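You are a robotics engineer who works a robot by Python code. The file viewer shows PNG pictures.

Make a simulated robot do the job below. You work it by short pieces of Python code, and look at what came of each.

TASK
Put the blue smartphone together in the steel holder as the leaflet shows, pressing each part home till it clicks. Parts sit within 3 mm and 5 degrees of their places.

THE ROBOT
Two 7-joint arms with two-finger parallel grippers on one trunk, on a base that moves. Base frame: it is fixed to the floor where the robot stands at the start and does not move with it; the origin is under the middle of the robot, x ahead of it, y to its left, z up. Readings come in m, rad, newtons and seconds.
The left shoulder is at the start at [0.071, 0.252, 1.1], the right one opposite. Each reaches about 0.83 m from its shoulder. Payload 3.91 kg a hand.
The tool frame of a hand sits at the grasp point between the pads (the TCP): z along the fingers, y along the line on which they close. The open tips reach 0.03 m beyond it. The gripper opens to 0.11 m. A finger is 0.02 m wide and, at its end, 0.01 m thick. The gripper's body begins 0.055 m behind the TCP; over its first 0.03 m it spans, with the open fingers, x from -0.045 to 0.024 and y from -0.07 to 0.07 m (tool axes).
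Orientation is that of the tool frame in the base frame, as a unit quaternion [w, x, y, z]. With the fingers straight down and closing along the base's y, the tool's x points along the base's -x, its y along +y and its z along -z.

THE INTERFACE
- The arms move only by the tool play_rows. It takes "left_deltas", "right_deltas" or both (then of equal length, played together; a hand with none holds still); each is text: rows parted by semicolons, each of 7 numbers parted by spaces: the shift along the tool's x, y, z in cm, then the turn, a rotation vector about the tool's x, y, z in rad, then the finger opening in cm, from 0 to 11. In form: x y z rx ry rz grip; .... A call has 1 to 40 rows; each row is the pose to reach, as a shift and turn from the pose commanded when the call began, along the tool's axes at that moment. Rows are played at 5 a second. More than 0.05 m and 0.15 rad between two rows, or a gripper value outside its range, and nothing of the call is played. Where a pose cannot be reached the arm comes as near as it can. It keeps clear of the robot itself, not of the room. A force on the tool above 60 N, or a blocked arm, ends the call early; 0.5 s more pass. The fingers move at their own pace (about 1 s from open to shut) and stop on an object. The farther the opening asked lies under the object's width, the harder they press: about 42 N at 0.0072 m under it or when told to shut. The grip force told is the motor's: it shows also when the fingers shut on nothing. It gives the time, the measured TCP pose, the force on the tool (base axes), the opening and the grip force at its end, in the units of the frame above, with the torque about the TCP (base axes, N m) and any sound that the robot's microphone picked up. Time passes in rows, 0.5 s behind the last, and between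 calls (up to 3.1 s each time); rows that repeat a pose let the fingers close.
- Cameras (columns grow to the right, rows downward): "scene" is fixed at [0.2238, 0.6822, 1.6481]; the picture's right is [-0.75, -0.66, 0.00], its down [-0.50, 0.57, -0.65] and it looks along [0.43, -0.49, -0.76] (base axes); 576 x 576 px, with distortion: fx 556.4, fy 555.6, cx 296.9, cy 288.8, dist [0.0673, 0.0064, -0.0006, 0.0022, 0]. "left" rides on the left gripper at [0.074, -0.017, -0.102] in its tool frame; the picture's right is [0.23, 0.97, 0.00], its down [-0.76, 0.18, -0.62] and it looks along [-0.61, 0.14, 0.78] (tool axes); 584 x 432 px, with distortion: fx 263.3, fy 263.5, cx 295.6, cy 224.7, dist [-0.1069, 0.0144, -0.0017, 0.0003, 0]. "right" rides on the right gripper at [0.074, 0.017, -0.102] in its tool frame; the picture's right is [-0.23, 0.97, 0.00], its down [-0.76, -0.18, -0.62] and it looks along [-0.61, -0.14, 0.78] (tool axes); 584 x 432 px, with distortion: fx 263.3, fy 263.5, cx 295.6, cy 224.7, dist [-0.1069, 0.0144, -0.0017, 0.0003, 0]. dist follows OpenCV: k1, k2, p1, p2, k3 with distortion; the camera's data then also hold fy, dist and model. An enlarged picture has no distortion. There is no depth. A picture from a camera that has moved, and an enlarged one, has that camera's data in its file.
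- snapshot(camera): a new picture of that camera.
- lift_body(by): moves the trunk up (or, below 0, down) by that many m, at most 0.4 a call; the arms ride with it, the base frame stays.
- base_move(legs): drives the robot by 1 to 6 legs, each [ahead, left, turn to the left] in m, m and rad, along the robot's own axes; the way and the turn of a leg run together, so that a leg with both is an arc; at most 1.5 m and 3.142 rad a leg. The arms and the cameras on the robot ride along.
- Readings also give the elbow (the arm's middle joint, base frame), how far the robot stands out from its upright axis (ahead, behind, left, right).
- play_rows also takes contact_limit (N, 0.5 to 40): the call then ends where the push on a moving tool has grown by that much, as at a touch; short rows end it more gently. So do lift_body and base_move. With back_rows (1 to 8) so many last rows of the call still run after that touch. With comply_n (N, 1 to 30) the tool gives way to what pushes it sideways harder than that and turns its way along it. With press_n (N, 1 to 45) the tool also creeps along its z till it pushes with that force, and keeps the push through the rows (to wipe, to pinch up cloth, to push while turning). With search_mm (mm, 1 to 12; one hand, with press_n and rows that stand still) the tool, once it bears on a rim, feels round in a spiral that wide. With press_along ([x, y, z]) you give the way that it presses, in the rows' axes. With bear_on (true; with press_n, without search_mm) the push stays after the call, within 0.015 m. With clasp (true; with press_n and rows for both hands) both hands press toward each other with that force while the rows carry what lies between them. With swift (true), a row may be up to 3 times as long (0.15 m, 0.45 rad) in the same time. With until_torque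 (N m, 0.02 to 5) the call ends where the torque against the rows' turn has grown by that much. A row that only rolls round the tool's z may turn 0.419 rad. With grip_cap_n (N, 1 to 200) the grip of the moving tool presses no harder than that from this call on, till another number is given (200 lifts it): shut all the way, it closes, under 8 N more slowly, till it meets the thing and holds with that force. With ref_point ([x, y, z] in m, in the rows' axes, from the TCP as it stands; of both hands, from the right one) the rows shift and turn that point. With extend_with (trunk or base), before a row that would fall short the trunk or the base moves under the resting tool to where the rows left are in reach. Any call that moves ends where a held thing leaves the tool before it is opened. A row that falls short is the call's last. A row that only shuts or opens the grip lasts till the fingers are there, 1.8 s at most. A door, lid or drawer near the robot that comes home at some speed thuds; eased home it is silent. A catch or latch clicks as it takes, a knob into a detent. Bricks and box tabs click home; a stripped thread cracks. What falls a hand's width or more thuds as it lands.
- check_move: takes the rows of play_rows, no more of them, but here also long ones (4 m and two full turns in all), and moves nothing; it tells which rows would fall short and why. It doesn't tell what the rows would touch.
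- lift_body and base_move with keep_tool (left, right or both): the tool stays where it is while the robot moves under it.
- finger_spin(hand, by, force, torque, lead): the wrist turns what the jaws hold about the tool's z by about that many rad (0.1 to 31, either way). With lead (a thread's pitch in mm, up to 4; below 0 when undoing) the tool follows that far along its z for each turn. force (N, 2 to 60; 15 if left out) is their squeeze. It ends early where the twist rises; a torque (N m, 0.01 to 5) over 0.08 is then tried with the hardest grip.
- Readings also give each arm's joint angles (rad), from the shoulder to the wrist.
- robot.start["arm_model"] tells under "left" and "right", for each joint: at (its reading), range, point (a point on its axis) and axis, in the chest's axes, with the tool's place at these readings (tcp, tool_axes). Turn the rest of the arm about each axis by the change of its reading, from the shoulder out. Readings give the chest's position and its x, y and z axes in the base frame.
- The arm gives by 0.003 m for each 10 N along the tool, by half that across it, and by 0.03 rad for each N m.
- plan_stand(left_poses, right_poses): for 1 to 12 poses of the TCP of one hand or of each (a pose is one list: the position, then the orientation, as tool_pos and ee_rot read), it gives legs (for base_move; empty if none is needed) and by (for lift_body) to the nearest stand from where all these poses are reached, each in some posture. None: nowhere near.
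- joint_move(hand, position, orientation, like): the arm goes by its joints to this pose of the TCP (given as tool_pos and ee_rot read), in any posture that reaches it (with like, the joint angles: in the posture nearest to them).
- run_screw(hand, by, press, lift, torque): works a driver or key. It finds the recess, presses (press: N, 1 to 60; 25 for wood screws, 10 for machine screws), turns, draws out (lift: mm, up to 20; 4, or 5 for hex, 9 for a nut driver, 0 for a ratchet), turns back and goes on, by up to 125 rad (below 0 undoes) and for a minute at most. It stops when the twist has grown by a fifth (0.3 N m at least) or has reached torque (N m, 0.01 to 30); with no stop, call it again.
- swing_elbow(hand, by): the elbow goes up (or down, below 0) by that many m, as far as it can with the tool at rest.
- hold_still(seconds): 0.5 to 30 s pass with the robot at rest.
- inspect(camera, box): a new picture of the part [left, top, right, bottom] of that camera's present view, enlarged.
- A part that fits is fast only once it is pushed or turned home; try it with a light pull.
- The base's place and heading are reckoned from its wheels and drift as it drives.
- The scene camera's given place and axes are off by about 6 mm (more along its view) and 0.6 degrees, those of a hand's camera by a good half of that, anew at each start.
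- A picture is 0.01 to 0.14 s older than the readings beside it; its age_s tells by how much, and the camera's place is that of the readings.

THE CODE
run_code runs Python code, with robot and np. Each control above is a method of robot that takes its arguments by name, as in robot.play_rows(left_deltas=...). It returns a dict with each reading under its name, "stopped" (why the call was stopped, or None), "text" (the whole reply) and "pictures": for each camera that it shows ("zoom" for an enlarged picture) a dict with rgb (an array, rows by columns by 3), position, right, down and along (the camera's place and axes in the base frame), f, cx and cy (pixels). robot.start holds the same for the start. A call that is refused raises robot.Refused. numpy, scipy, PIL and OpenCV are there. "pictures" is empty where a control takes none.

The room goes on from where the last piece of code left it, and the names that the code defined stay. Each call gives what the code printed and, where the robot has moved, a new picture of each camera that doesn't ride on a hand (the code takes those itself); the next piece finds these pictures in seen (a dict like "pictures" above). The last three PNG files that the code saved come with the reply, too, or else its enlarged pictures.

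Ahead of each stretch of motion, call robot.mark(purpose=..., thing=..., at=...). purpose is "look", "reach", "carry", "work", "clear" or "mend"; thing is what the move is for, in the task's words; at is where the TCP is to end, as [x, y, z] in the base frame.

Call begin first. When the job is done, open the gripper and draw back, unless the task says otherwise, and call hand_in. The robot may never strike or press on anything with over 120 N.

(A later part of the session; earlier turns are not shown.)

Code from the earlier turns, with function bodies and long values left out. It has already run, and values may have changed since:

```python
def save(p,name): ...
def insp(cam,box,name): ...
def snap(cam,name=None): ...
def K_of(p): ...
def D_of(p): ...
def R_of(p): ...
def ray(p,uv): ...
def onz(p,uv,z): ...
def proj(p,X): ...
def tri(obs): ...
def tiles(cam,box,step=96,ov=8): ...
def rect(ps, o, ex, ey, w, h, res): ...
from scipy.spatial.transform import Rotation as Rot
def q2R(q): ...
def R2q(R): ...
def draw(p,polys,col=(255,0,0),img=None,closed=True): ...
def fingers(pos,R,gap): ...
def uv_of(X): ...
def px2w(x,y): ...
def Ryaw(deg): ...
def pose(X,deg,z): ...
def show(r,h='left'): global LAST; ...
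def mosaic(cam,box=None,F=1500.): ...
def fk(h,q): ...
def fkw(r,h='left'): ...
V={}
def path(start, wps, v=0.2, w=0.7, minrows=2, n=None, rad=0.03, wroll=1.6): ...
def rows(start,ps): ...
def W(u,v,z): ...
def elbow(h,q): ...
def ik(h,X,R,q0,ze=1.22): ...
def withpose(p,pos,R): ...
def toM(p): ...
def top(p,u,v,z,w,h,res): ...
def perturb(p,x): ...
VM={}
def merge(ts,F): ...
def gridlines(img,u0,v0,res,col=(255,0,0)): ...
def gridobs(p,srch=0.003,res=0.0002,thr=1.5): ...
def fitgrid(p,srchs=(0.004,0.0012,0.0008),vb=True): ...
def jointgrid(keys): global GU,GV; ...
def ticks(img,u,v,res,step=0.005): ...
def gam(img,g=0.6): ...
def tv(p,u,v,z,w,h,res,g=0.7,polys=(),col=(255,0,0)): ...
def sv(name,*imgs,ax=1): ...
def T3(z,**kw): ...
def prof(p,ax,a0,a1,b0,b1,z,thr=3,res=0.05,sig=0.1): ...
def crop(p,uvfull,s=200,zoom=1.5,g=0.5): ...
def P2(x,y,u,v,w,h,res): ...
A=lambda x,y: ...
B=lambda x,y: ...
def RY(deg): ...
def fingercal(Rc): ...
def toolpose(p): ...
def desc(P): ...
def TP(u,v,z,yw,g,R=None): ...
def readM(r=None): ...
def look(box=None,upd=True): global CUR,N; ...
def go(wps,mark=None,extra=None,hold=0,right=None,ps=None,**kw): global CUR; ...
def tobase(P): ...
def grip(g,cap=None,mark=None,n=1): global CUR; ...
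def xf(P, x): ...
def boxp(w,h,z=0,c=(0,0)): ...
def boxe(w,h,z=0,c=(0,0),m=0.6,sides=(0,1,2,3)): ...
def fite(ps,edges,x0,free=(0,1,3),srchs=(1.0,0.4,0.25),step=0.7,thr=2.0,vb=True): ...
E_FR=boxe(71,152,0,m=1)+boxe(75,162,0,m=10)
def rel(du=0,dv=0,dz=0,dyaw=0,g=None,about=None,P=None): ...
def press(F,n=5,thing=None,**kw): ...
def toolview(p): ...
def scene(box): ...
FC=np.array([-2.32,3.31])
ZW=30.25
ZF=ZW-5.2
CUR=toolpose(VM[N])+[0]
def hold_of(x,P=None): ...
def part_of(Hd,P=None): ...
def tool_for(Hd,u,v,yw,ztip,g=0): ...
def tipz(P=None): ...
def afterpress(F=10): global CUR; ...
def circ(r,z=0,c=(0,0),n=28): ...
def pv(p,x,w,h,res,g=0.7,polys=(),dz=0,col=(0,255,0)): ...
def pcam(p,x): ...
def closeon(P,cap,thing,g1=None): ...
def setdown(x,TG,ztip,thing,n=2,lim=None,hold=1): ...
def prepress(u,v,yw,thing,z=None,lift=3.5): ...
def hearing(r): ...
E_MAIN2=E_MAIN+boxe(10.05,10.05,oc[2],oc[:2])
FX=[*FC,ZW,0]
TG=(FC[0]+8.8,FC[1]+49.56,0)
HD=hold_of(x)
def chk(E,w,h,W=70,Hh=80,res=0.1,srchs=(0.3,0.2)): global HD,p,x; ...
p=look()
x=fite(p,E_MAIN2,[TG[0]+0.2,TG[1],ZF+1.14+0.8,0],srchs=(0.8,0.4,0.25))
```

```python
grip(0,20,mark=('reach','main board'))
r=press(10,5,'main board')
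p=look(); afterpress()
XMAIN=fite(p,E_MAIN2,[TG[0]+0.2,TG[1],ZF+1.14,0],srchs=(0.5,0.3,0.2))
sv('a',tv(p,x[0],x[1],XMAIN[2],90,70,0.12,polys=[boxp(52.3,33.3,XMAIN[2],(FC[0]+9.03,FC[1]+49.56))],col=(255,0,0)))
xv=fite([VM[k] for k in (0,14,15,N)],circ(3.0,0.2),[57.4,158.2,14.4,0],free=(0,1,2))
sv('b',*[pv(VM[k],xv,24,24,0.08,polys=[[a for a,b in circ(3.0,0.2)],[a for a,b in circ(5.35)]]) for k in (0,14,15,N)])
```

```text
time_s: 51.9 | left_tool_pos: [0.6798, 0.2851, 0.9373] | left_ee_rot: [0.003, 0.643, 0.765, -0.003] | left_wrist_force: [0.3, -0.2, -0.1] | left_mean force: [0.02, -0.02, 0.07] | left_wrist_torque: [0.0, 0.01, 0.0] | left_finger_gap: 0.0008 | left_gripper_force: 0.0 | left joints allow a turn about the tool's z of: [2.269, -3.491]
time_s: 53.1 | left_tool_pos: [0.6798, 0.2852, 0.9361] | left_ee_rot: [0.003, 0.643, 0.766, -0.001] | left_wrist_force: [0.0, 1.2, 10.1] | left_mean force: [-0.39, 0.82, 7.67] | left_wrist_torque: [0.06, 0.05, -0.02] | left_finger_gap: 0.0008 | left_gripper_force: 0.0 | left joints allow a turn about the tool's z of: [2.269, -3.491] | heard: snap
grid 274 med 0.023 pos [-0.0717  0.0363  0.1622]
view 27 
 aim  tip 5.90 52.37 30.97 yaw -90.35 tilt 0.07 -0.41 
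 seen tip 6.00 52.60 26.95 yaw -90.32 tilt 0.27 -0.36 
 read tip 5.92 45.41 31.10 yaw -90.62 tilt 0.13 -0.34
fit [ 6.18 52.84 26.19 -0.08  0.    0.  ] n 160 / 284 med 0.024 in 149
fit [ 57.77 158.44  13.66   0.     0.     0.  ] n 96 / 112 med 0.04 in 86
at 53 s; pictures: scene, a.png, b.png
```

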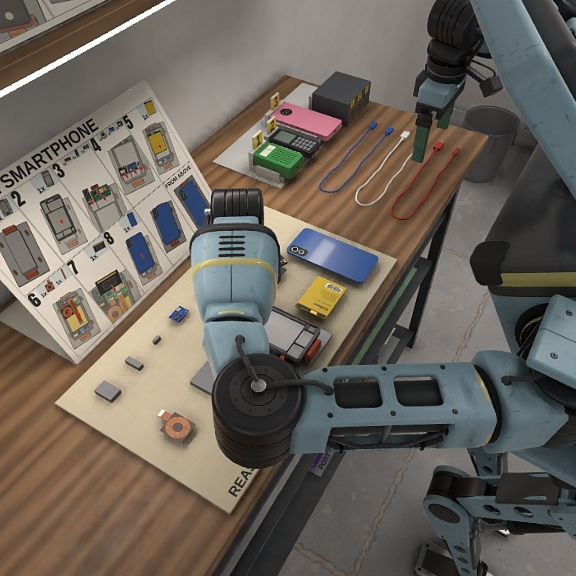

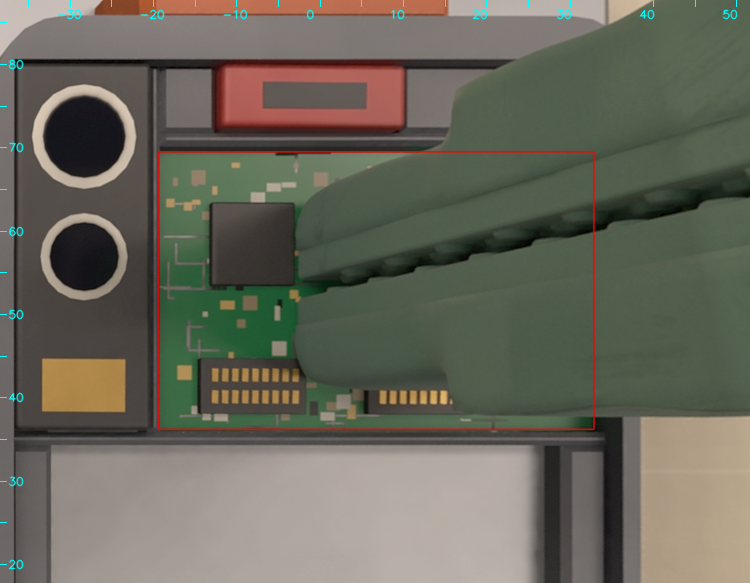

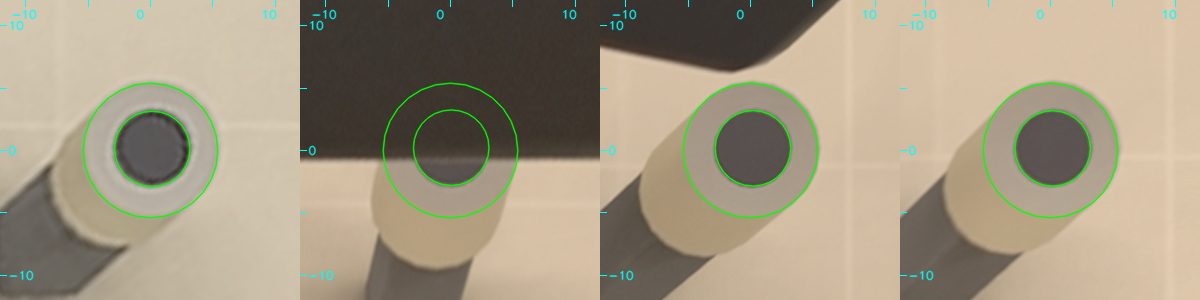

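```python
go([rel(dz=20),TP(xv[0],xv[1],40,-90,1.8),TP(xv[0],xv[1],12.0,-90,1.8)],mark=('reach','vibration motor'),v=0.15,rad=0.015,hold=1)
p=look()
E_MOT=circ(3.0,0.25)+circ(5.35)
xv=fite([VM[k] for k in (0,15,27,N)],E_MOT,xv,free=(0,1,2))
sv('a',pv(p,xv,60,50,0.08,polys=[[a for a,b in circ(3.0,0.25)],[a for a,b in circ(5.35)]]))
```

```text
time_s: 55.1 | left_tool_pos: [0.7933, 0.2539, 0.9183] | left_ee_rot: [-0.001, 0.644, 0.765, -0.001] | left_wrist_force: [-0.4, 0.7, 1.2] | left_wrist_torque: [0.01, -0.01, -0.02] | left_finger_gap: 0.0179 | left_gripper_force: 0.1 | left joints allow a turn about the tool's z of: [2.094, -3.84]
grid 175 med 0.014 pos [-0.0194  0.1425  0.1456]
view 28 
 aim  tip 57.77 158.44 12.00 yaw -90.00 tilt 0.00 0.00 
 seen tip 57.72 158.16 9.88 yaw -90.34 tilt 0.03 -0.09 
 read tip 57.38 151.06 13.30 yaw -90.78 tilt -0.16 0.02
fit [ 57.7  158.39  13.77   0.     0.     0.  ] n 216 / 224 med 0.057 in 145
at 55 s; pictures: scene, a.png
```

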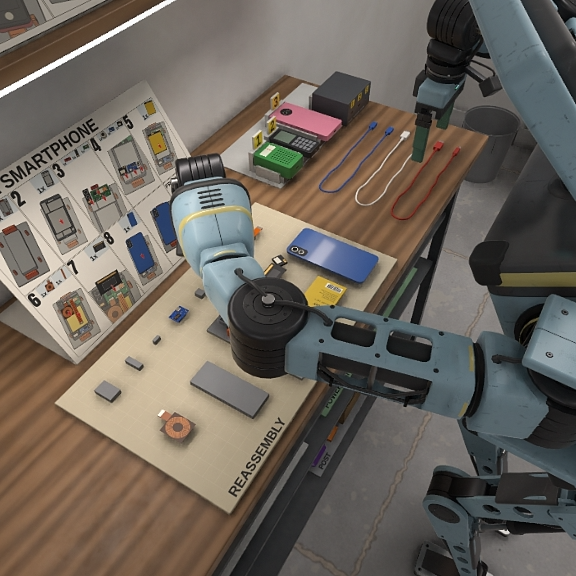

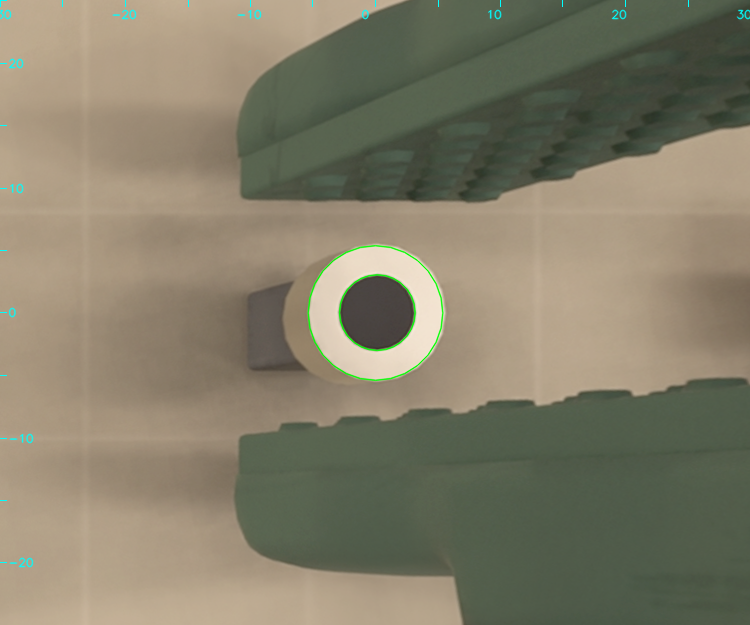

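```python
def afterpress(F=10):
    global CUR
    a=V[N]['cur']; CUR=rel(dz=tipz(toolpose(VM[N]))-F*0.53-tipz(a),P=a)
for k in (4,6):
    q=pcam(VM[k],[-127.39,-1.74,18.14,0] if k==4 else FX); print(k,'v',prof(q,'v',-78,-50,27,32,-2.5,3),'u',prof(q,'u',-13,27,-68,-62,-2.5,3))
E_MOT=circ(3.0,0.25)
r=closeon(TP(xv[0],xv[1],10.7,-90,5),7,'vibration motor',1.5)
p=look()
x=fite(p,E_MOT,xv,free=(0,1)); HD=hold_of(x); print(HD[0]*1000)
sv('b',pv(p,x,40,40,0.08,polys=[[a for a,b in circ(3.0,0.25)],[a for a,b in circ(5.45)]]))
TG=(FC[0]+29.75-0.3,FC[1]-65.25,0)
if abs(r['left_finger_gap']-0.0107)<0.0015:
    go([rel(dz=34),tool_for(HD,*TG,45),tool_for(HD,*TG,ZW+3.5)],mark=('carry','vibration motor'),v=0.17,rad=0.012,hold=2)
    p=look(); x0=part_of(HD); x=fite(p,E_MOT,x0,free=(0,1),srchs=(0.6,0.3)); print(x-x0,x[:2]-TG[:2])
    sv('a',pv(p,x,60,50,0.08,polys=[[a for a,b in circ(3.0,0.25)],[a for a,b in circ(5.45)]]))
```

```text
4 v [(-75.92, -28), (-75.39, 22), (-71.54, -7), (-70.96, 18), (-61.32, -7), (-59.87, -7), (-58.84, 11), (-54.98, -10), (-53.82, 12), (-53.48, -10), (-52.96, 3)] u [(-9.98, -22), (-9.51, 7), (-8.44, -7), (-7.91, 11), (-6.28, 3), (20.09, -3), (22.46, -5), (23.1, 8), (23.44, -3), (23.99, 25)]
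6 v [(-75.95, -33), (-75.42, 26), (-71.58, -10), (-70.99, 20), (-61.43, -8), (-59.9, -14), (-58.87, 13), (-55.01, -13), (-53.85, 13), (-53.51, -13), (-53.0, 5)] u [(-9.97, -25), (-9.51, 9), (-8.44, -7), (-7.9, 14), (-5.98, 3), (20.14, -4), (20.72, -5), (23.11, 12), (23.45, -5), (24.0, 28)]
time_s: 56.3 | left_tool_pos: [0.7942, 0.2533, 0.919] | left_ee_rot: [-0.003, 0.639, 0.769, 0.0] | left_wrist_force: [-0.3, 0.3, 0.7] | left_wrist_torque: [0.0, 0.02, -0.01] | left_finger_gap: 0.0095 | left_gripper_force: 16.0 | left joints allow a turn about the tool's z of: [2.094, -3.84]
grid 179 med 0.015 pos [-0.0177  0.1428  0.1473]
view 29 
 aim  tip 57.70 158.39 10.70 yaw -90.00 tilt 0.00 0.00 
 seen tip 58.40 158.81 11.16 yaw -89.84 tilt -0.10 0.26 
 read tip 58.01 151.81 14.00 yaw -90.05 tilt -0.22 0.26
fit [ 57.01 159.13  13.77   0.     0.     0.  ] n 28 / 28 med 0.01 in 28
[ 1.4041  0.3192 27.3927]
time_s: 58.7 | left_tool_pos: [0.5716, 0.2422, 0.9429] | left_ee_rot: [-0.002, 0.64, 0.769, -0.001] | left_wrist_force: [-0.2, 0.2, 0.3] | left_mean force: [-0.11, 0.35, 0.14] | left_wrist_torque: [-0.02, 0.02, -0.01] | left_finger_gap: 0.0095 | left_gripper_force: 16.2 | left joints allow a turn about the tool's z of: [2.793, -3.142]
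grid 241 med 0.018 pos [-0.0488 -0.0785  0.1696]
view 30 
 aim  tip 28.54 -62.26 33.75 yaw -89.84 tilt 0.00 0.00 
 seen tip 27.88 -62.48 33.71 yaw -89.86 tilt -0.08 0.02 
 read tip 28.05 -69.04 37.90 yaw -90.14 tilt -0.23 0.10
fit [ 26.49 -62.16  36.32  -0.03   0.01  -0.25] n 28 / 28 med 0.015 in 28
[0.0196 0.0016 0.     0.     0.     0.    ] [-0.6372 -0.218 ]
at 59 s; pictures: scene, b.png, a.png
```

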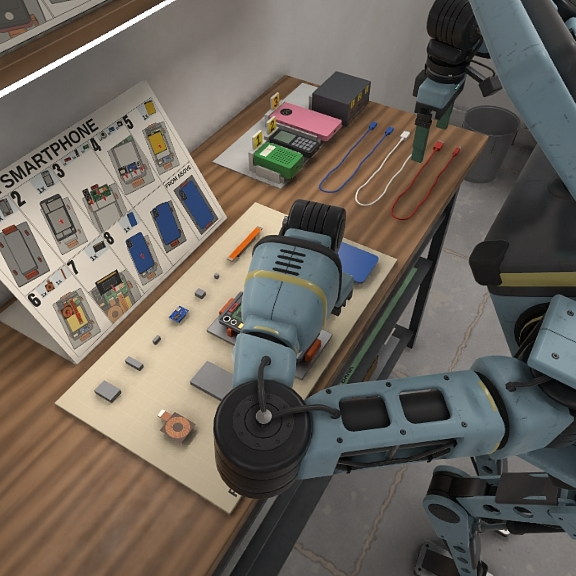

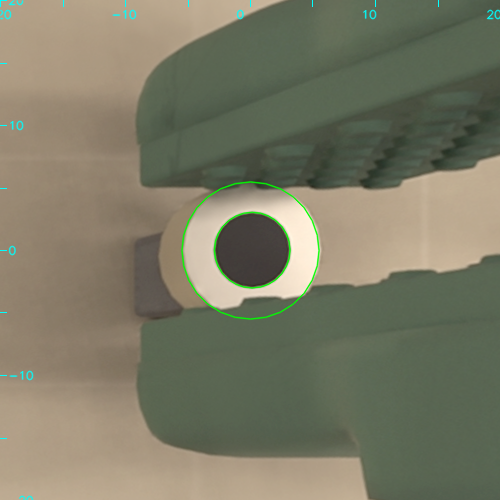

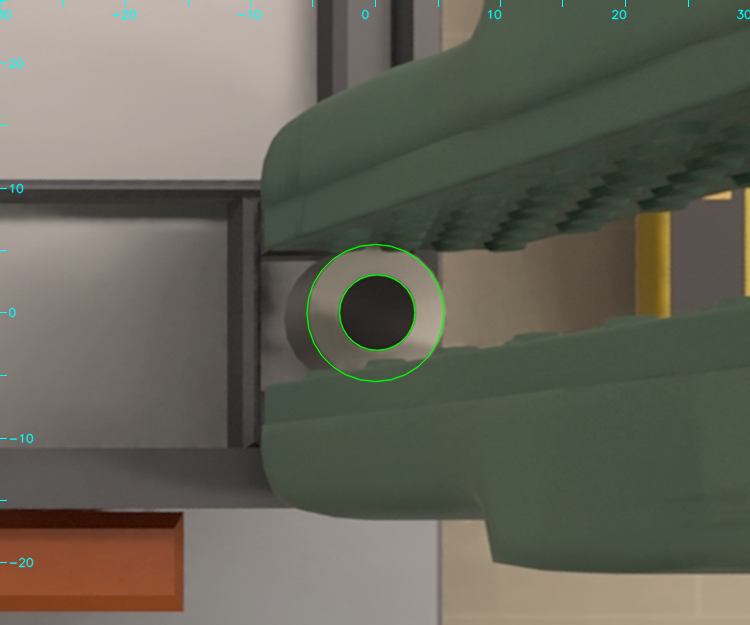

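```python
HD=hold_of(x); TG=(FC[0]+29.78-0.3,FC[1]-65.2,x[3])
setdown(x,TG,ZW+0.9,'vibration motor',hold=1)
p=look(); x0=part_of(HD); x=fite(p,E_MOT,x0,free=(0,1),srchs=(0.6,0.3)); print(x-x0,'ERR',x[:2]-TG[:2])
sv('a',pv(p,x,60,50,0.12,polys=[[a for a,b in circ(3.0,0.25)],[a for a,b in circ(5.45)]]))
```

```text
time_s: 59.4 | left_tool_pos: [0.5715, 0.2429, 0.9401] | left_ee_rot: [-0.002, 0.64, 0.769, -0.002] | left_wrist_force: [0.3, 0.3, 0.7] | left_wrist_torque: [0.01, -0.02, 0.02] | left_finger_gap: 0.0095 | left_gripper_force: 16.4 | left joints allow a turn about the tool's z of: [2.793, -3.142]
grid 232 med 0.019 pos [-0.048  -0.0778  0.1677]
view 31 
 aim  tip 28.54 -62.21 31.15 yaw -89.86 tilt -0.08 0.02 
 seen tip 28.68 -61.87 31.77 yaw -89.87 tilt -0.11 0.05 
 read tip 27.39 -69.06 35.10 yaw -90.14 tilt -0.32 0.03
fit [ 27.3  -61.55  34.37  -0.03  -0.02  -0.22] n 28 / 28 med 0.014 in 28
[0.0014 0.0016 0.     0.     0.     0.    ] ERR [0.139  0.3416]
at 59 s; pictures: scene, a.png
```

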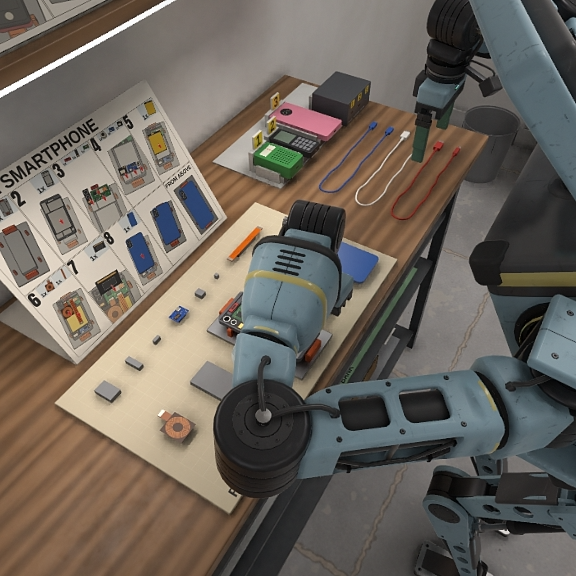

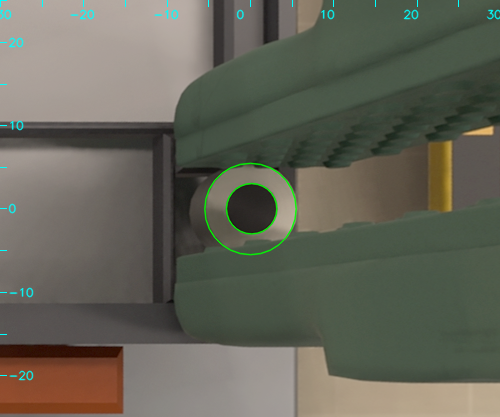

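```python
def trimrelease(x,TG,ztip,g,thing,k=1.0):
    P=rel(k*(TG[0]-x[0]),k*(TG[1]-x[1]),ztip-tipz(),k*((TG[2]-x[3]+180)%360-180),about=x[:2])
    return go(None,ps=[P,P,[P[0],P[1],g]],mark=('carry',thing))
trimrelease(x,TG,ZW+0.5,1.5,'vibration motor',0.8)
p=look(); x=fite(p,E_MOT,[TG[0]+0.3,TG[1],ZF+3.8+0.8,0],free=(0,1),srchs=(1.0,0.3))
sv('a',pv(p,x,60,50,0.08,polys=[[a for a,b in circ(3.0,0.25)],[a for a,b in circ(5.45)]]))
```

```text
time_s: 60.3 | left_tool_pos: [0.571, 0.2443, 0.9389] | left_ee_rot: [-0.003, 0.641, 0.768, -0.001] | left_wrist_force: [-0.1, -0.3, 0.2] | left_mean force: [-0.11, 0.1, 0.48] | left_wrist_torque: [-0.02, 0.01, 0.01] | left_finger_gap: 0.0146 | left_gripper_force: 0.0 | left joints allow a turn about the tool's z of: [2.793, -3.142]
grid 228 med 0.019 pos [-0.0488 -0.0783  0.1666]
view 32 
 aim  tip 28.57 -62.15 30.75 yaw -89.87 tilt -0.11 0.05 
 seen tip 27.89 -62.29 30.76 yaw -89.88 tilt -0.10 0.03 
 read tip 25.83 -69.29 33.90 yaw -90.30 tilt -0.31 0.19
fit [ 27.37 -61.94  29.65   0.     0.     0.  ] n 28 / 28 med 0.006 in 28
at 60 s; pictures: scene, a.png
```

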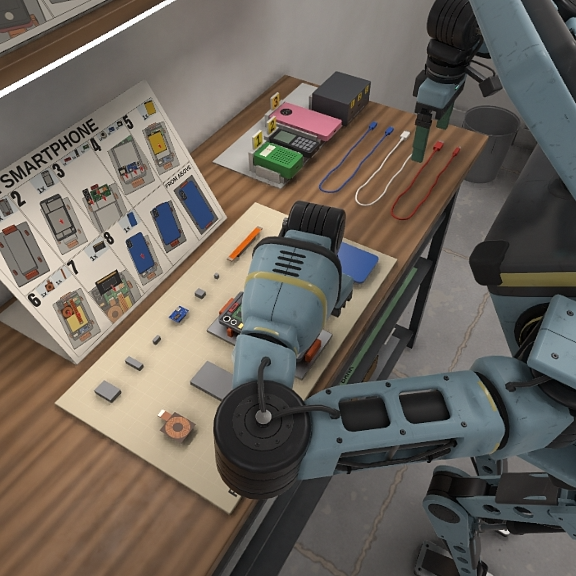

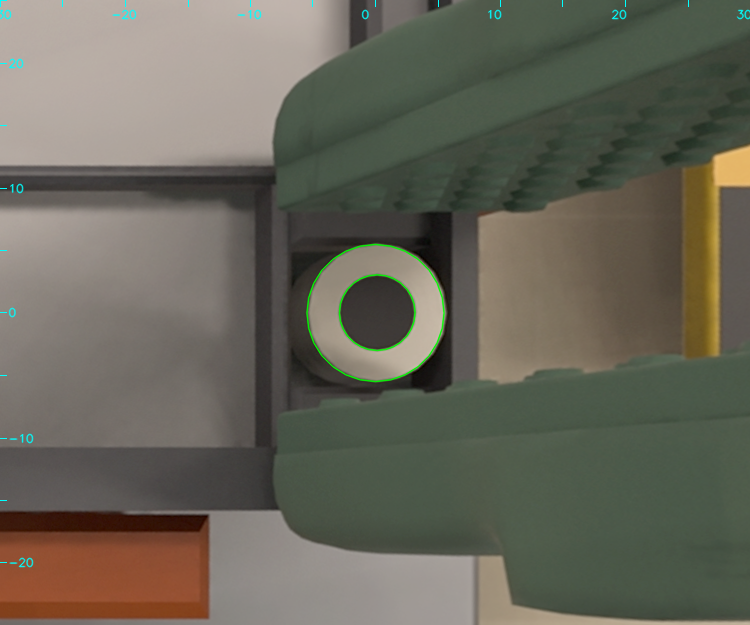

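```python
PU,PV=FC[0]+23.5,FC[1]-63
prepress(PU,PV,-90,'vibration motor',lift=2.5)
r=press(10,5,'vibration motor')
p=look(); afterpress()
sv('a',tv(p,PU,PV,29,70,60,0.1))
xs=fite([VM[k] for k in (0,2,12,15)],boxe(30.3,20.9),[-52.6,158.3,11.1,180],free=(0,1,2,3))
sv('b',*[pv(VM[k],xs,38,30,0.07,polys=[boxp(30.3,20.9)],col=(255,0,0)) for k in (0,15)])
sv('c',*[pv(VM[k],xs,38,30,0.07,polys=[boxp(30.3,20.9)],col=(255,0,0)) for k in (12,20)])
```

```text
time_s: 62.0 | left_tool_pos: [0.5731, 0.2504, 0.941] | left_ee_rot: [0.003, 0.641, 0.767, -0.002] | left_wrist_force: [-0.4, 0.3, -0.5] | left_wrist_torque: [0.05, 0.01, 0.03] | left_finger_gap: 0.0 | left_gripper_force: 16.8 | left joints allow a turn about the tool's z of: [2.618, -3.316]
time_s: 63.2 | left_tool_pos: [0.5718, 0.2497, 0.9368] | left_ee_rot: [0.004, 0.64, 0.769, -0.001] | left_wrist_force: [-0.7, 1.2, 9.3] | left_mean force: [-0.3, 0.56, 6.66] | left_wrist_torque: [0.02, 0.02, 0.0] | left_finger_gap: 0.0 | left_gripper_force: 16.4 | left joints allow a turn about the tool's z of: [2.618, -3.142] | heard: snap
grid 244 med 0.019 pos [-0.056  -0.0767  0.1633]
view 33 
 aim  tip 21.18 -59.69 33.26 yaw -90.00 tilt 0.00 0.00 
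 seen tip 21.87 -59.73 28.20 yaw -89.87 tilt 0.32 -0.48 
 read tip 21.00 -67.24 31.80 yaw -90.14 tilt 0.20 -0.43
fit [-52.36 158.26  11.14 179.99   0.     0.  ] n 369 / 552 med 0.033 in 341
at 63 s; pictures: scene, a.png, b.png, c.png
```

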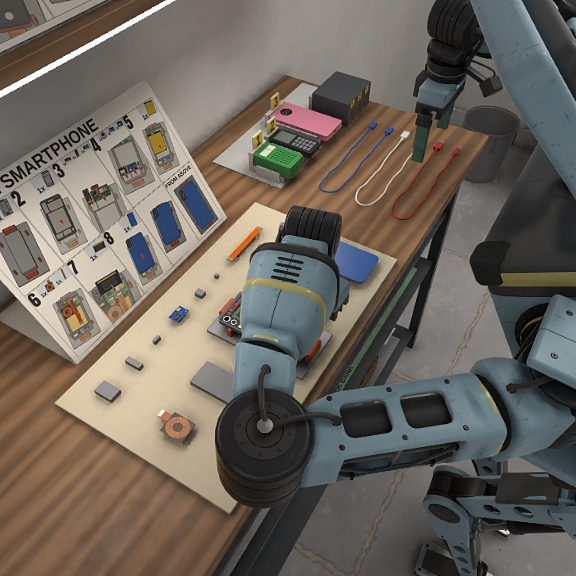

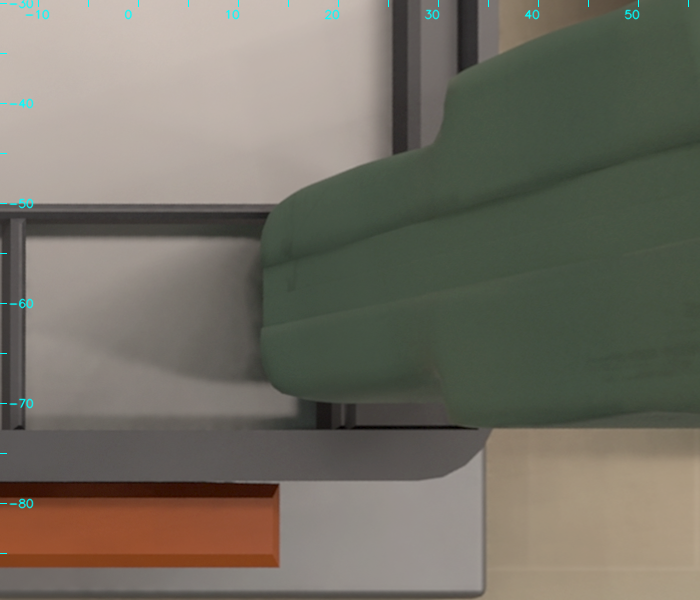

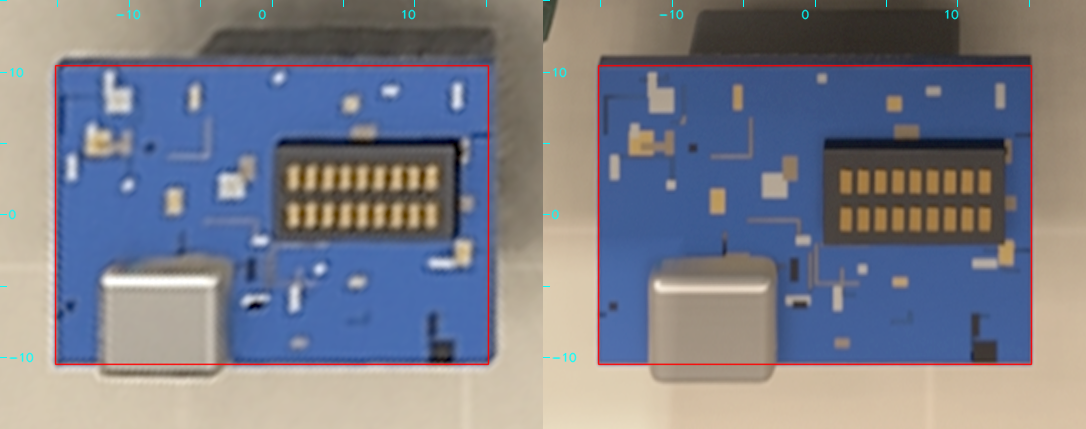

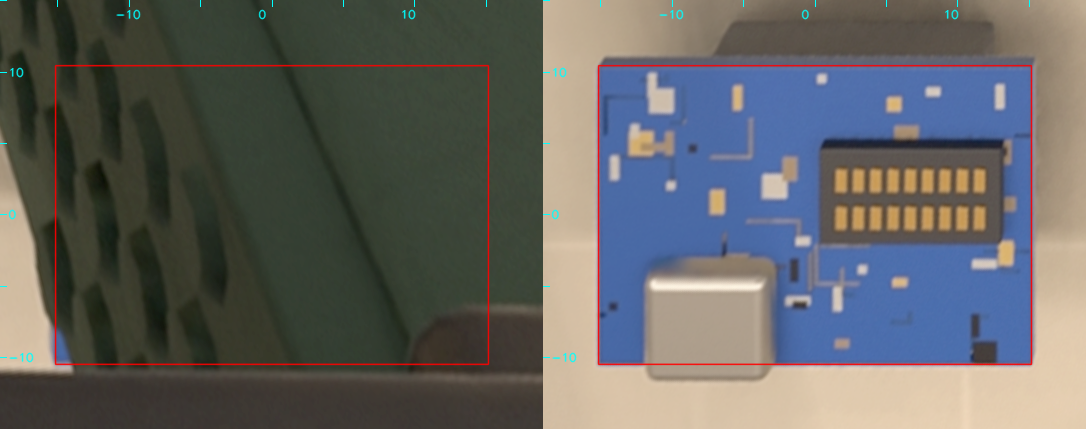

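```python
go([rel(dz=22),TP(xs[0],xs[1],44,0,3.8),TP(xs[0],xs[1],9.0,0,3.8)],mark=('reach','blue charging board'),v=0.17,w=0.7,rad=0.015,hold=1)
p=look()
xs=fite([VM[k] for k in (0,2,15,20,N)],boxe(30.3,20.9),xs,free=(0,1,2,3),srchs=(0.4,0.25))
R_=(xf(np.eye(3),xs)-xs[:3]).T
xo=fite([VM[k] for k in (0,2,15,20,N)],boxe(12.5,6.5),[*xf([[7,2,1.0]],xs)[0],180],free=(0,1,2),srchs=(0.4,0.25,0.2)); oc=R_.T@(xo[:3]-xs[:3]); print('socket',oc)
E_SUB=boxe(30.3,20.9)+boxe(12.5,6.5,oc[2],oc[:2])
sv('a',pv(p,xs,70,50,0.07,polys=[boxp(30.3,20.9),boxp(12.5,6.5,oc[2],oc[:2])],col=(255,0,0)))
```

```text
time_s: 66.6 | left_tool_pos: [0.7756, 0.3612, 0.9187] | left_ee_rot: [0.0, -0.089, 0.996, -0.003] | left_wrist_force: [-0.7, 0.4, 0.1] | left_wrist_torque: [0.01, 0.0, 0.01] | left_finger_gap: 0.0379 | left_gripper_force: 0.0 | left joints allow a turn about the tool's z of: [3.491, -2.443]
grid 402 med 0.017 pos [-0.0357  0.0815  0.1462]
view 34 
 aim  tip -52.36 158.26 9.00 yaw 0.00 tilt 0.00 0.00 
 seen tip -51.16 158.31 10.32 yaw 0.12 tilt 0.01 -0.30 
 read tip -51.16 153.47 13.70 yaw -0.39 tilt -0.03 -0.34
fit [-52.34 158.33  11.09 179.99   0.     0.  ] n 606 / 690 med 0.038 in 556
fit [-59.26 156.12  12.2  180.     0.     0.  ] n 208 / 230 med 0.058 in 150
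socket [6.9172 2.2179 1.1075]
at 67 s; pictures: scene, a.png
```

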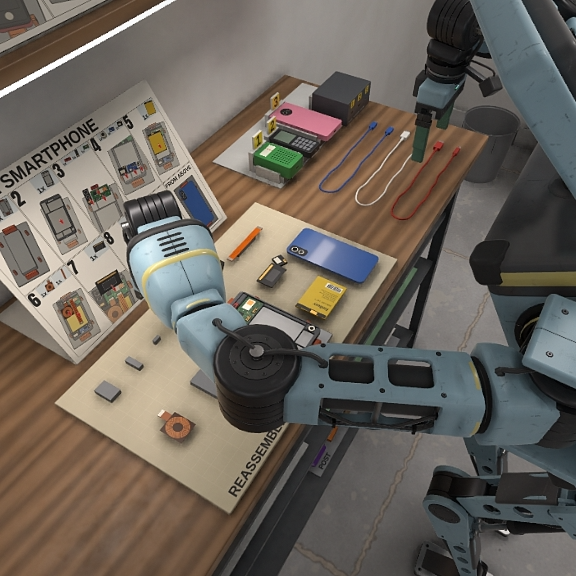

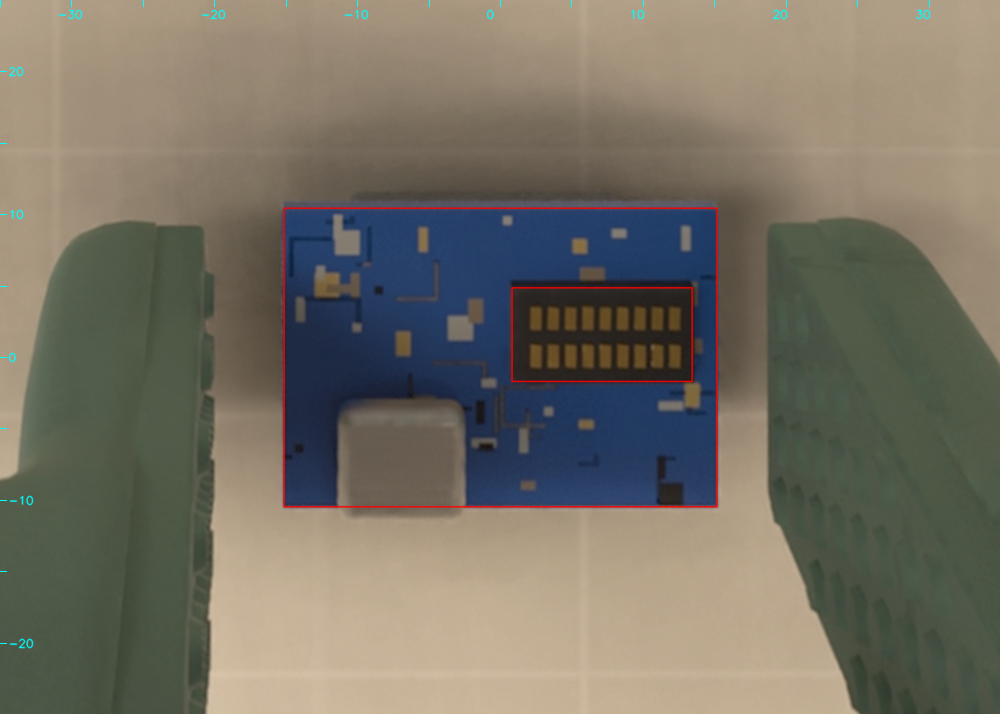

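```python
def closeon(P,cap,thing,g1=None):
    return go(None,ps=[[P[0],P[1],CUR[2]],[P[0],P[1],CUR[2] if g1 is None else g1],[P[0],P[1],0]],extra=dict(grip_cap_n=cap),mark=('reach',thing))
r=closeon(TP(xs[0]+0.2,xs[1],8.8,0,5),8,'blue charging board',3.45)
p=look()
x=fite(p,E_SUB,xs,srchs=(0.7,0.3,0.2)); HD=hold_of(x); print(HD[0]*1000)
sv('a',pv(p,x,70,50,0.08,polys=[boxp(30.3,20.9),boxp(12.5,6.5,oc[2],oc[:2])],col=(255,0,0)))
```

```text
time_s: 68.3 | left_tool_pos: [0.7735, 0.3618, 0.9176] | left_ee_rot: [0.0, -0.09, 0.996, 0.002] | left_wrist_force: [0.8, -0.5, 0.5] | left_mean force: [0.19, -0.04, 0.12] | left_wrist_torque: [0.05, 0.0, -0.02] | left_finger_gap: 0.0298 | left_gripper_force: 8.5 | left joints allow a turn about the tool's z of: [3.491, -2.443]
grid 405 med 0.015 pos [-0.0347  0.0807  0.1439]
view 35 
 aim  tip -52.14 158.33 8.80 yaw 0.00 tilt 0.00 0.00 
 seen tip -51.61 157.69 8.31 yaw 0.06 tilt 0.09 0.32 
 read tip -52.43 151.55 12.60 yaw -0.27 tilt 0.02 0.23
fit [-51.83 158.31  11.09 180.43   0.     0.  ] n 159 / 184 med 0.032 in 138
[-0.6257  0.2334 27.2241]
at 68 s; pictures: scene, a.png
```

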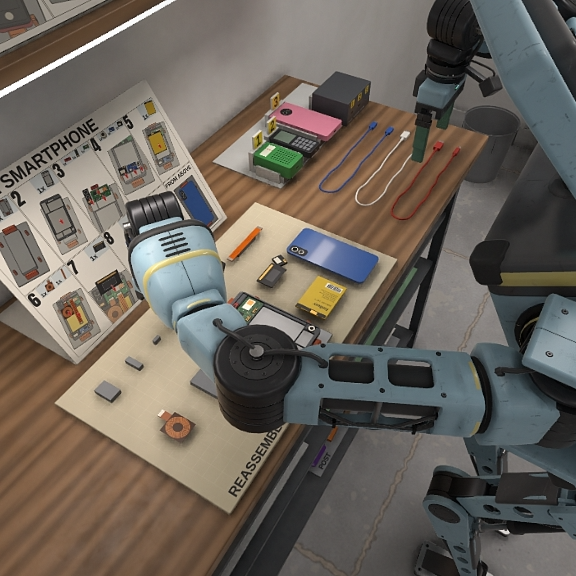

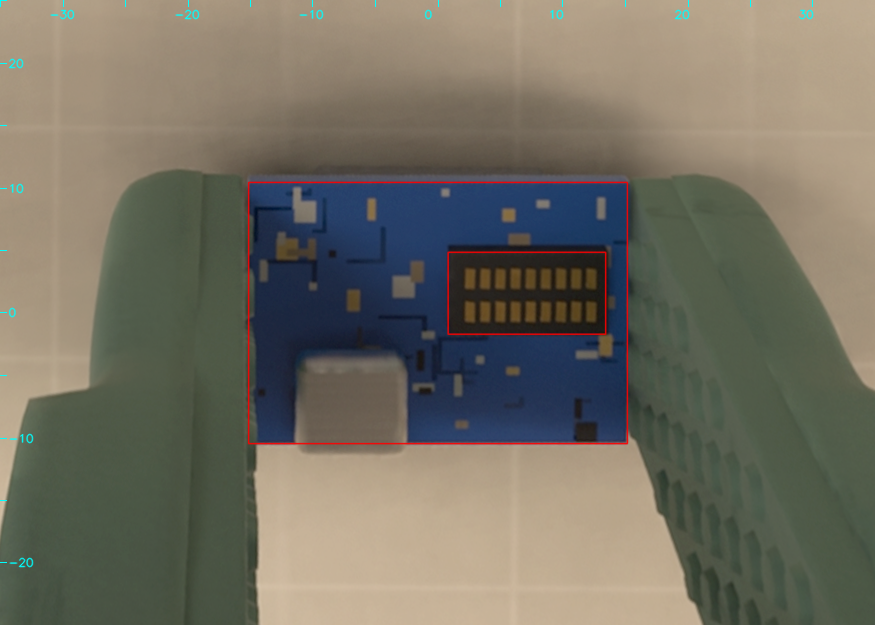

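```python
TG=(FC[0]+7.0,FC[1]-64.9,0)
go([rel(dz=36,dyaw=-6),TP(-24,48,46,-92,0),tool_for(HD,*TG,44),tool_for(HD,*TG,ZW+3)],mark=('carry','blue charging board'),v=0.15,w=0.72,rad=0.012,hold=2)
chk(E_SUB,30.3,20.9,80,60,0.08)
```

```text
Traceback (most recent call last):
  File "code65", line 3, in <module>
    go([rel(dz=36,dyaw=-6),TP(-24,48,46,-92,0),tool_for(HD,*TG,44),tool_for(HD,*TG,ZW+3)],mark=('carry','blue charging board'),v=0.15,w=0.72,rad=0.012,hold=2)
    ~~^^^^^^^^^^^^^^^^^^^^^^^^^^^^^^^^^^^^^^^^^^^^^^^^^^^^^^^^^^^^^^^^^^^^^^^^^^^^^^^^^^^^^^^^^^^^^^^^^^^^^^^^^^^^^^^^^^^^^^^^^^^^^^^^^^^^^^^^^^^^^^^^^^^^^^^^
  File "code28", line 9, in go
    if 'every row is in reach' not in t: raise RuntimeError(t)
                                         ^^^^^^^^^^^^^^^^^^^^^
RuntimeError: left hand would fall short: row 24, 25, 26, 27 (row 24: joint 1, 7 at its end (1 is at the shoulder); short by 0.003 m and 1.187 rad; another posture of the arm reaches the last pose; with extend_with the robot looks for a place from which the rows are in reach)
at 68 s; pictures: scene
```

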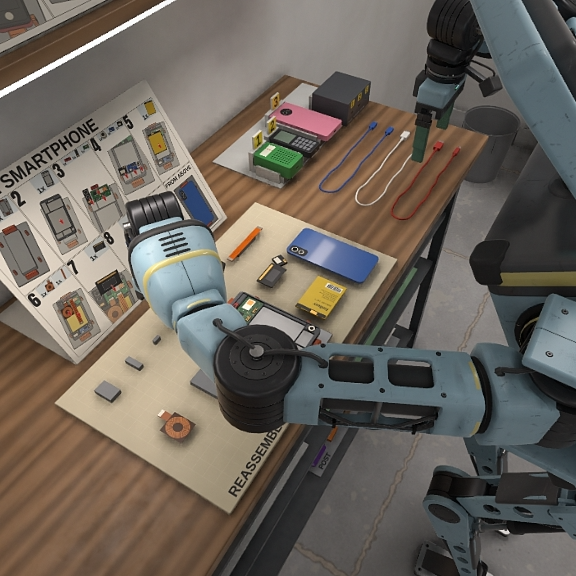

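```python
def rows(start,ps):
    out=[]; prev=np.zeros(3)
    for p,R,g in ps:
        d=start[1].T@(p-start[0])*100; rv=Rot.from_matrix(start[1].T@R).as_rotvec(); a=np.linalg.norm(rv)
        if a>1e-6:
            alt=rv*(1-2*np.pi/a)
            if np.linalg.norm(alt-prev)<np.linalg.norm(rv-prev): rv=alt
        prev=rv
        out.append('%.4f %.4f %.4f %.5f %.5f %.5f %.3f'%(*d,*rv,g))
    return '; '.join(out)
go([rel(dz=36,dyaw=-6),TP(-24,48,46,-92,0),tool_for(HD,*TG,44),tool_for(HD,*TG,ZW+3)],mark=('carry','blue charging board'),v=0.15,w=0.72,rad=0.012,hold=2)
chk(E_SUB,30.3,20.9,80,60,0.08)
```

```text
time_s: 73.9 | left_tool_pos: [0.5673, 0.2682, 0.942] | left_ee_rot: [0.002, 0.996, 0.086, -0.002] | left_wrist_force: [-0.3, 0.7, 0.7] | left_mean force: [0.27, 0.02, -0.47] | left_wrist_torque: [-0.04, 0.01, -0.02] | left_finger_gap: 0.0298 | left_gripper_force: 9.2 | left joints allow a turn about the tool's z of: [1.047, -4.887]
grid 166 med 0.014 pos [-0.013   0.0177  0.169 ]
view 36 
 aim  tip 4.45 -60.96 33.25 yaw 179.63 tilt 0.00 0.00 
 seen tip 3.23 -59.82 33.66 yaw 179.58 tilt -0.25 -0.30 
 read tip 1.87 -68.50 37.00 yaw 179.27 tilt -0.25 -0.21
fit [  3.47 -60.36  36.44  -0.18  -0.16   0.02] n 151 / 184 med 0.055 in 118
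 slip [ 0.03  0.08 -0.13]  ERR [-1.21  1.23 -0.18]
at 74 s; pictures: scene, a.png
```

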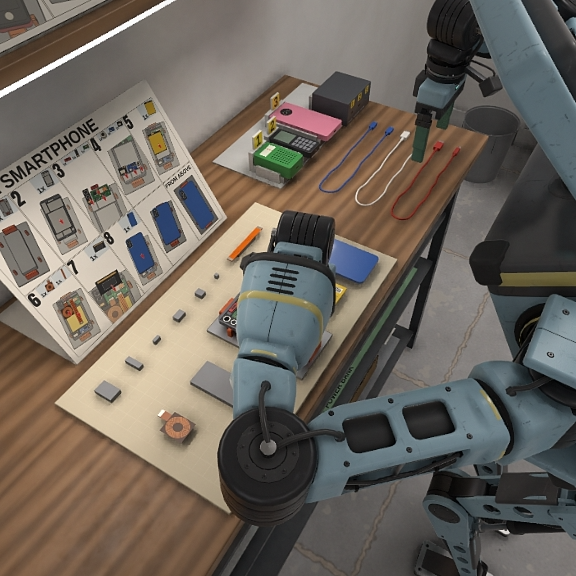

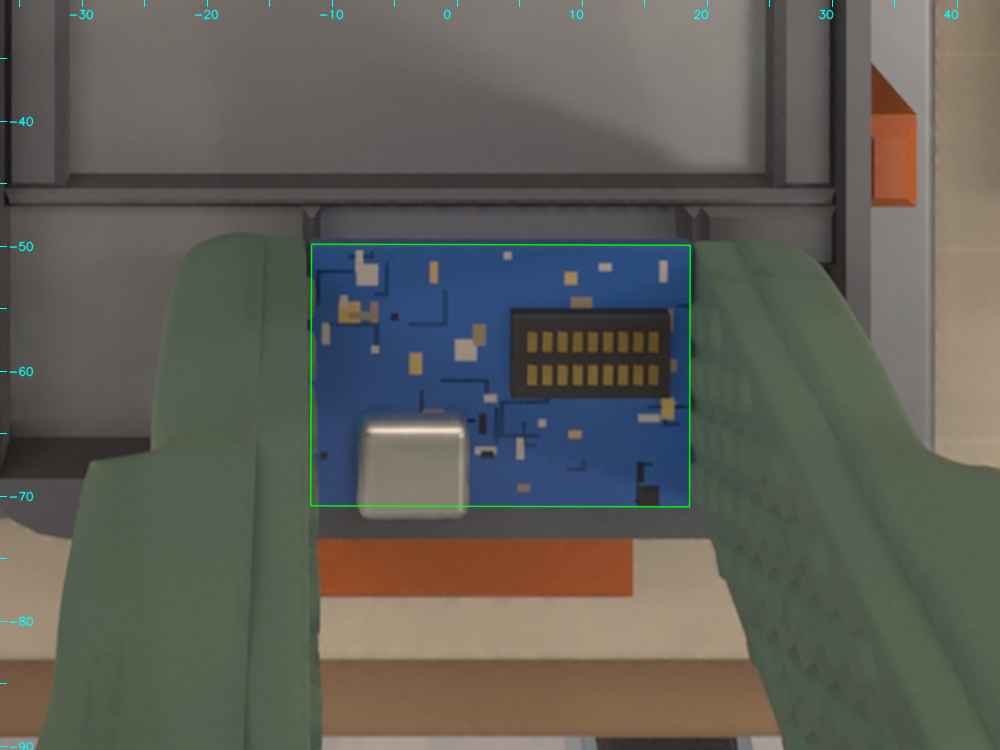

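```python
fite(p,E_FR,FX);
setdown(x,TG,ZW+0.4,'blue charging board',hold=1)
chk(E_SUB,30.3,20.9,80,60,0.14)
```

```text
fit [-2.28  3.3  30.25 -0.02  0.    0.  ] n 589 / 1184 med 0.024 in 577
time_s: 74.6 | left_tool_pos: [0.5671, 0.2677, 0.9396] | left_ee_rot: [0.002, 0.996, 0.086, -0.002] | left_wrist_force: [-0.1, -0.1, 0.3] | left_wrist_torque: [0.03, -0.02, 0.02] | left_finger_gap: 0.0298 | left_gripper_force: 8.6 | left joints allow a turn about the tool's z of: [1.047, -4.887]
grid 159 med 0.013 pos [-0.0124  0.0164  0.1668]
view 37 
 aim  tip 4.44 -61.06 30.65 yaw 179.76 tilt -0.25 -0.30 
 seen tip 3.89 -61.12 31.43 yaw 179.65 tilt -0.28 -0.30 
 read tip 2.32 -68.79 34.60 yaw 179.27 tilt -0.25 -0.21
fit [  4.14 -61.66  34.21  -0.11  -0.19   0.02] n 151 / 184 med 0.059 in 118
 slip [ 0.03  0.08 -0.13]  ERR [-0.54 -0.07 -0.11]
at 75 s; pictures: scene, a.png
```

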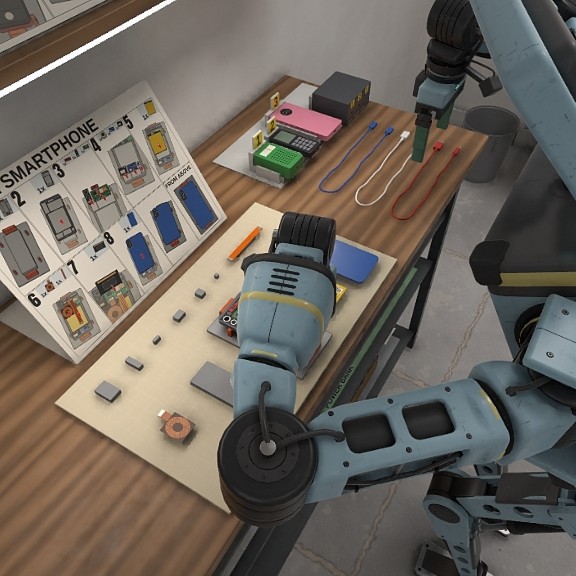

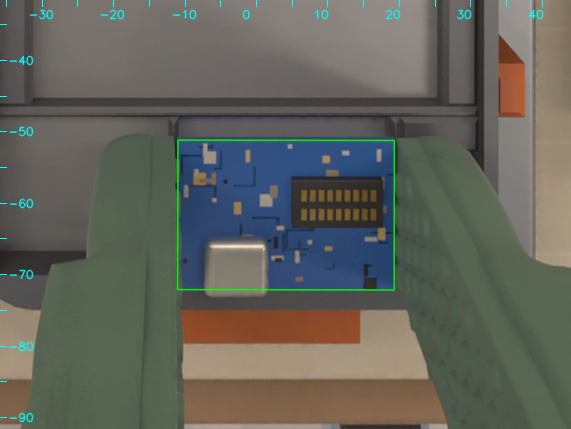

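```python
setdown(x,TG,ZW-0.4,'blue charging board',n=1,hold=1)
chk(E_SUB,30.3,20.9,80,60,0.14)
e=x[:2]-np.array(TG[:2])
if abs(e[0])<0.45 and -0.4<e[1]<0.3:
    grip(3.4,mark=('carry','blue charging board'))
    p=look()
    x=fite(p,E_SUB,[TG[0],TG[1]-0.3,ZF+1.1+0.8,0],srchs=(0.8,0.4,0.25))
    sv('a',tv(p,x[0],x[1],x[2],80,60,0.08,polys=[boxp(30.3,20.9,x[2],(FC[0]+7,FC[1]-65.22))],col=(255,0,0)))
```

```text
time_s: 75.1 | left_tool_pos: [0.5674, 0.2665, 0.9376] | left_ee_rot: [0.002, 0.996, 0.086, -0.002] | left_wrist_force: [-0.1, 0.3, -0.7] | left_wrist_torque: [0.02, 0.01, 0.02] | left_finger_gap: 0.0298 | left_gripper_force: 9.0 | left joints allow a turn about the tool's z of: [1.047, -4.887]
grid 159 med 0.015 pos [-0.0113  0.0166  0.1649]
view 38 
 aim  tip 4.44 -61.05 29.85 yaw 179.76 tilt -0.27 -0.30 
 seen tip 4.96 -60.97 29.55 yaw 179.63 tilt -0.29 -0.29 
 read tip 3.56 -68.71 32.60 yaw 179.27 tilt -0.25 -0.21
fit [  5.2  -61.5   32.33  -0.15  -0.2    0.03] n 153 / 184 med 0.059 in 122
 slip [ 0.02  0.08 -0.15]  ERR [ 0.52  0.09 -0.15]
at 75 s; pictures: scene, a.png
```

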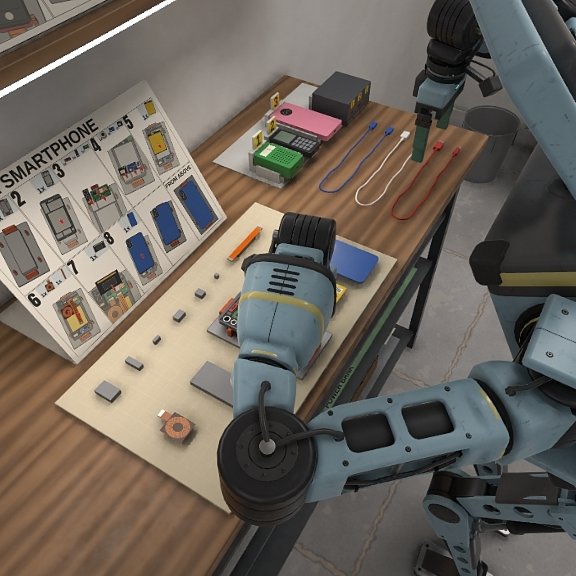

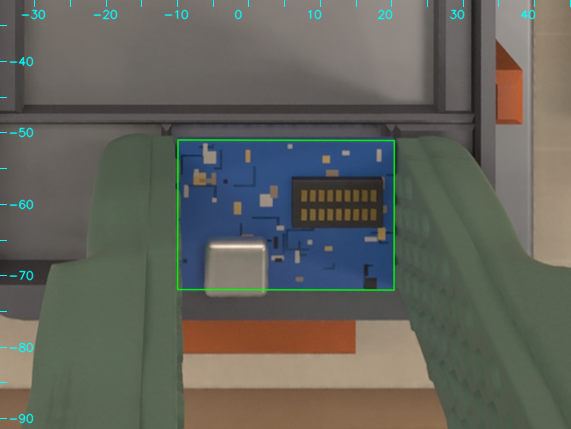

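```python
grip(3.4,mark=('carry','blue charging board'))
p=look()
x=fite(p,E_SUB,[TG[0],TG[1]-0.3,ZF+1.1+0.8,0],srchs=(0.8,0.4,0.25))
sv('a',tv(p,x[0],x[1],x[2],80,60,0.08,polys=[boxp(30.3,20.9,x[2],(FC[0]+7,FC[1]-65.22))],col=(255,0,0)))
```

```text
time_s: 75.7 | left_tool_pos: [0.5673, 0.2665, 0.9376] | left_ee_rot: [0.002, 0.996, 0.086, -0.002] | left_wrist_force: [0.2, -0.8, 0.0] | left_mean force: [-0.21, -0.28, 0.19] | left_wrist_torque: [0.03, 0.01, -0.01] | left_finger_gap: 0.0335 | left_gripper_force: 0.0 | left joints allow a turn about the tool's z of: [1.047, -4.887]
grid 154 med 0.013 pos [-0.0114  0.0166  0.1645]
view 39 
 aim  tip 4.96 -60.97 29.55 yaw 179.63 tilt -0.29 -0.29 
 seen tip 4.89 -60.93 29.14 yaw 179.65 tilt -0.28 -0.30 
 read tip 3.54 -68.81 32.60 yaw 179.27 tilt -0.25 -0.21
fit [  4.59 -61.88  26.95   0.45   0.     0.  ] n 170 / 184 med 0.048 in 123
at 76 s; pictures: scene, a.png
```

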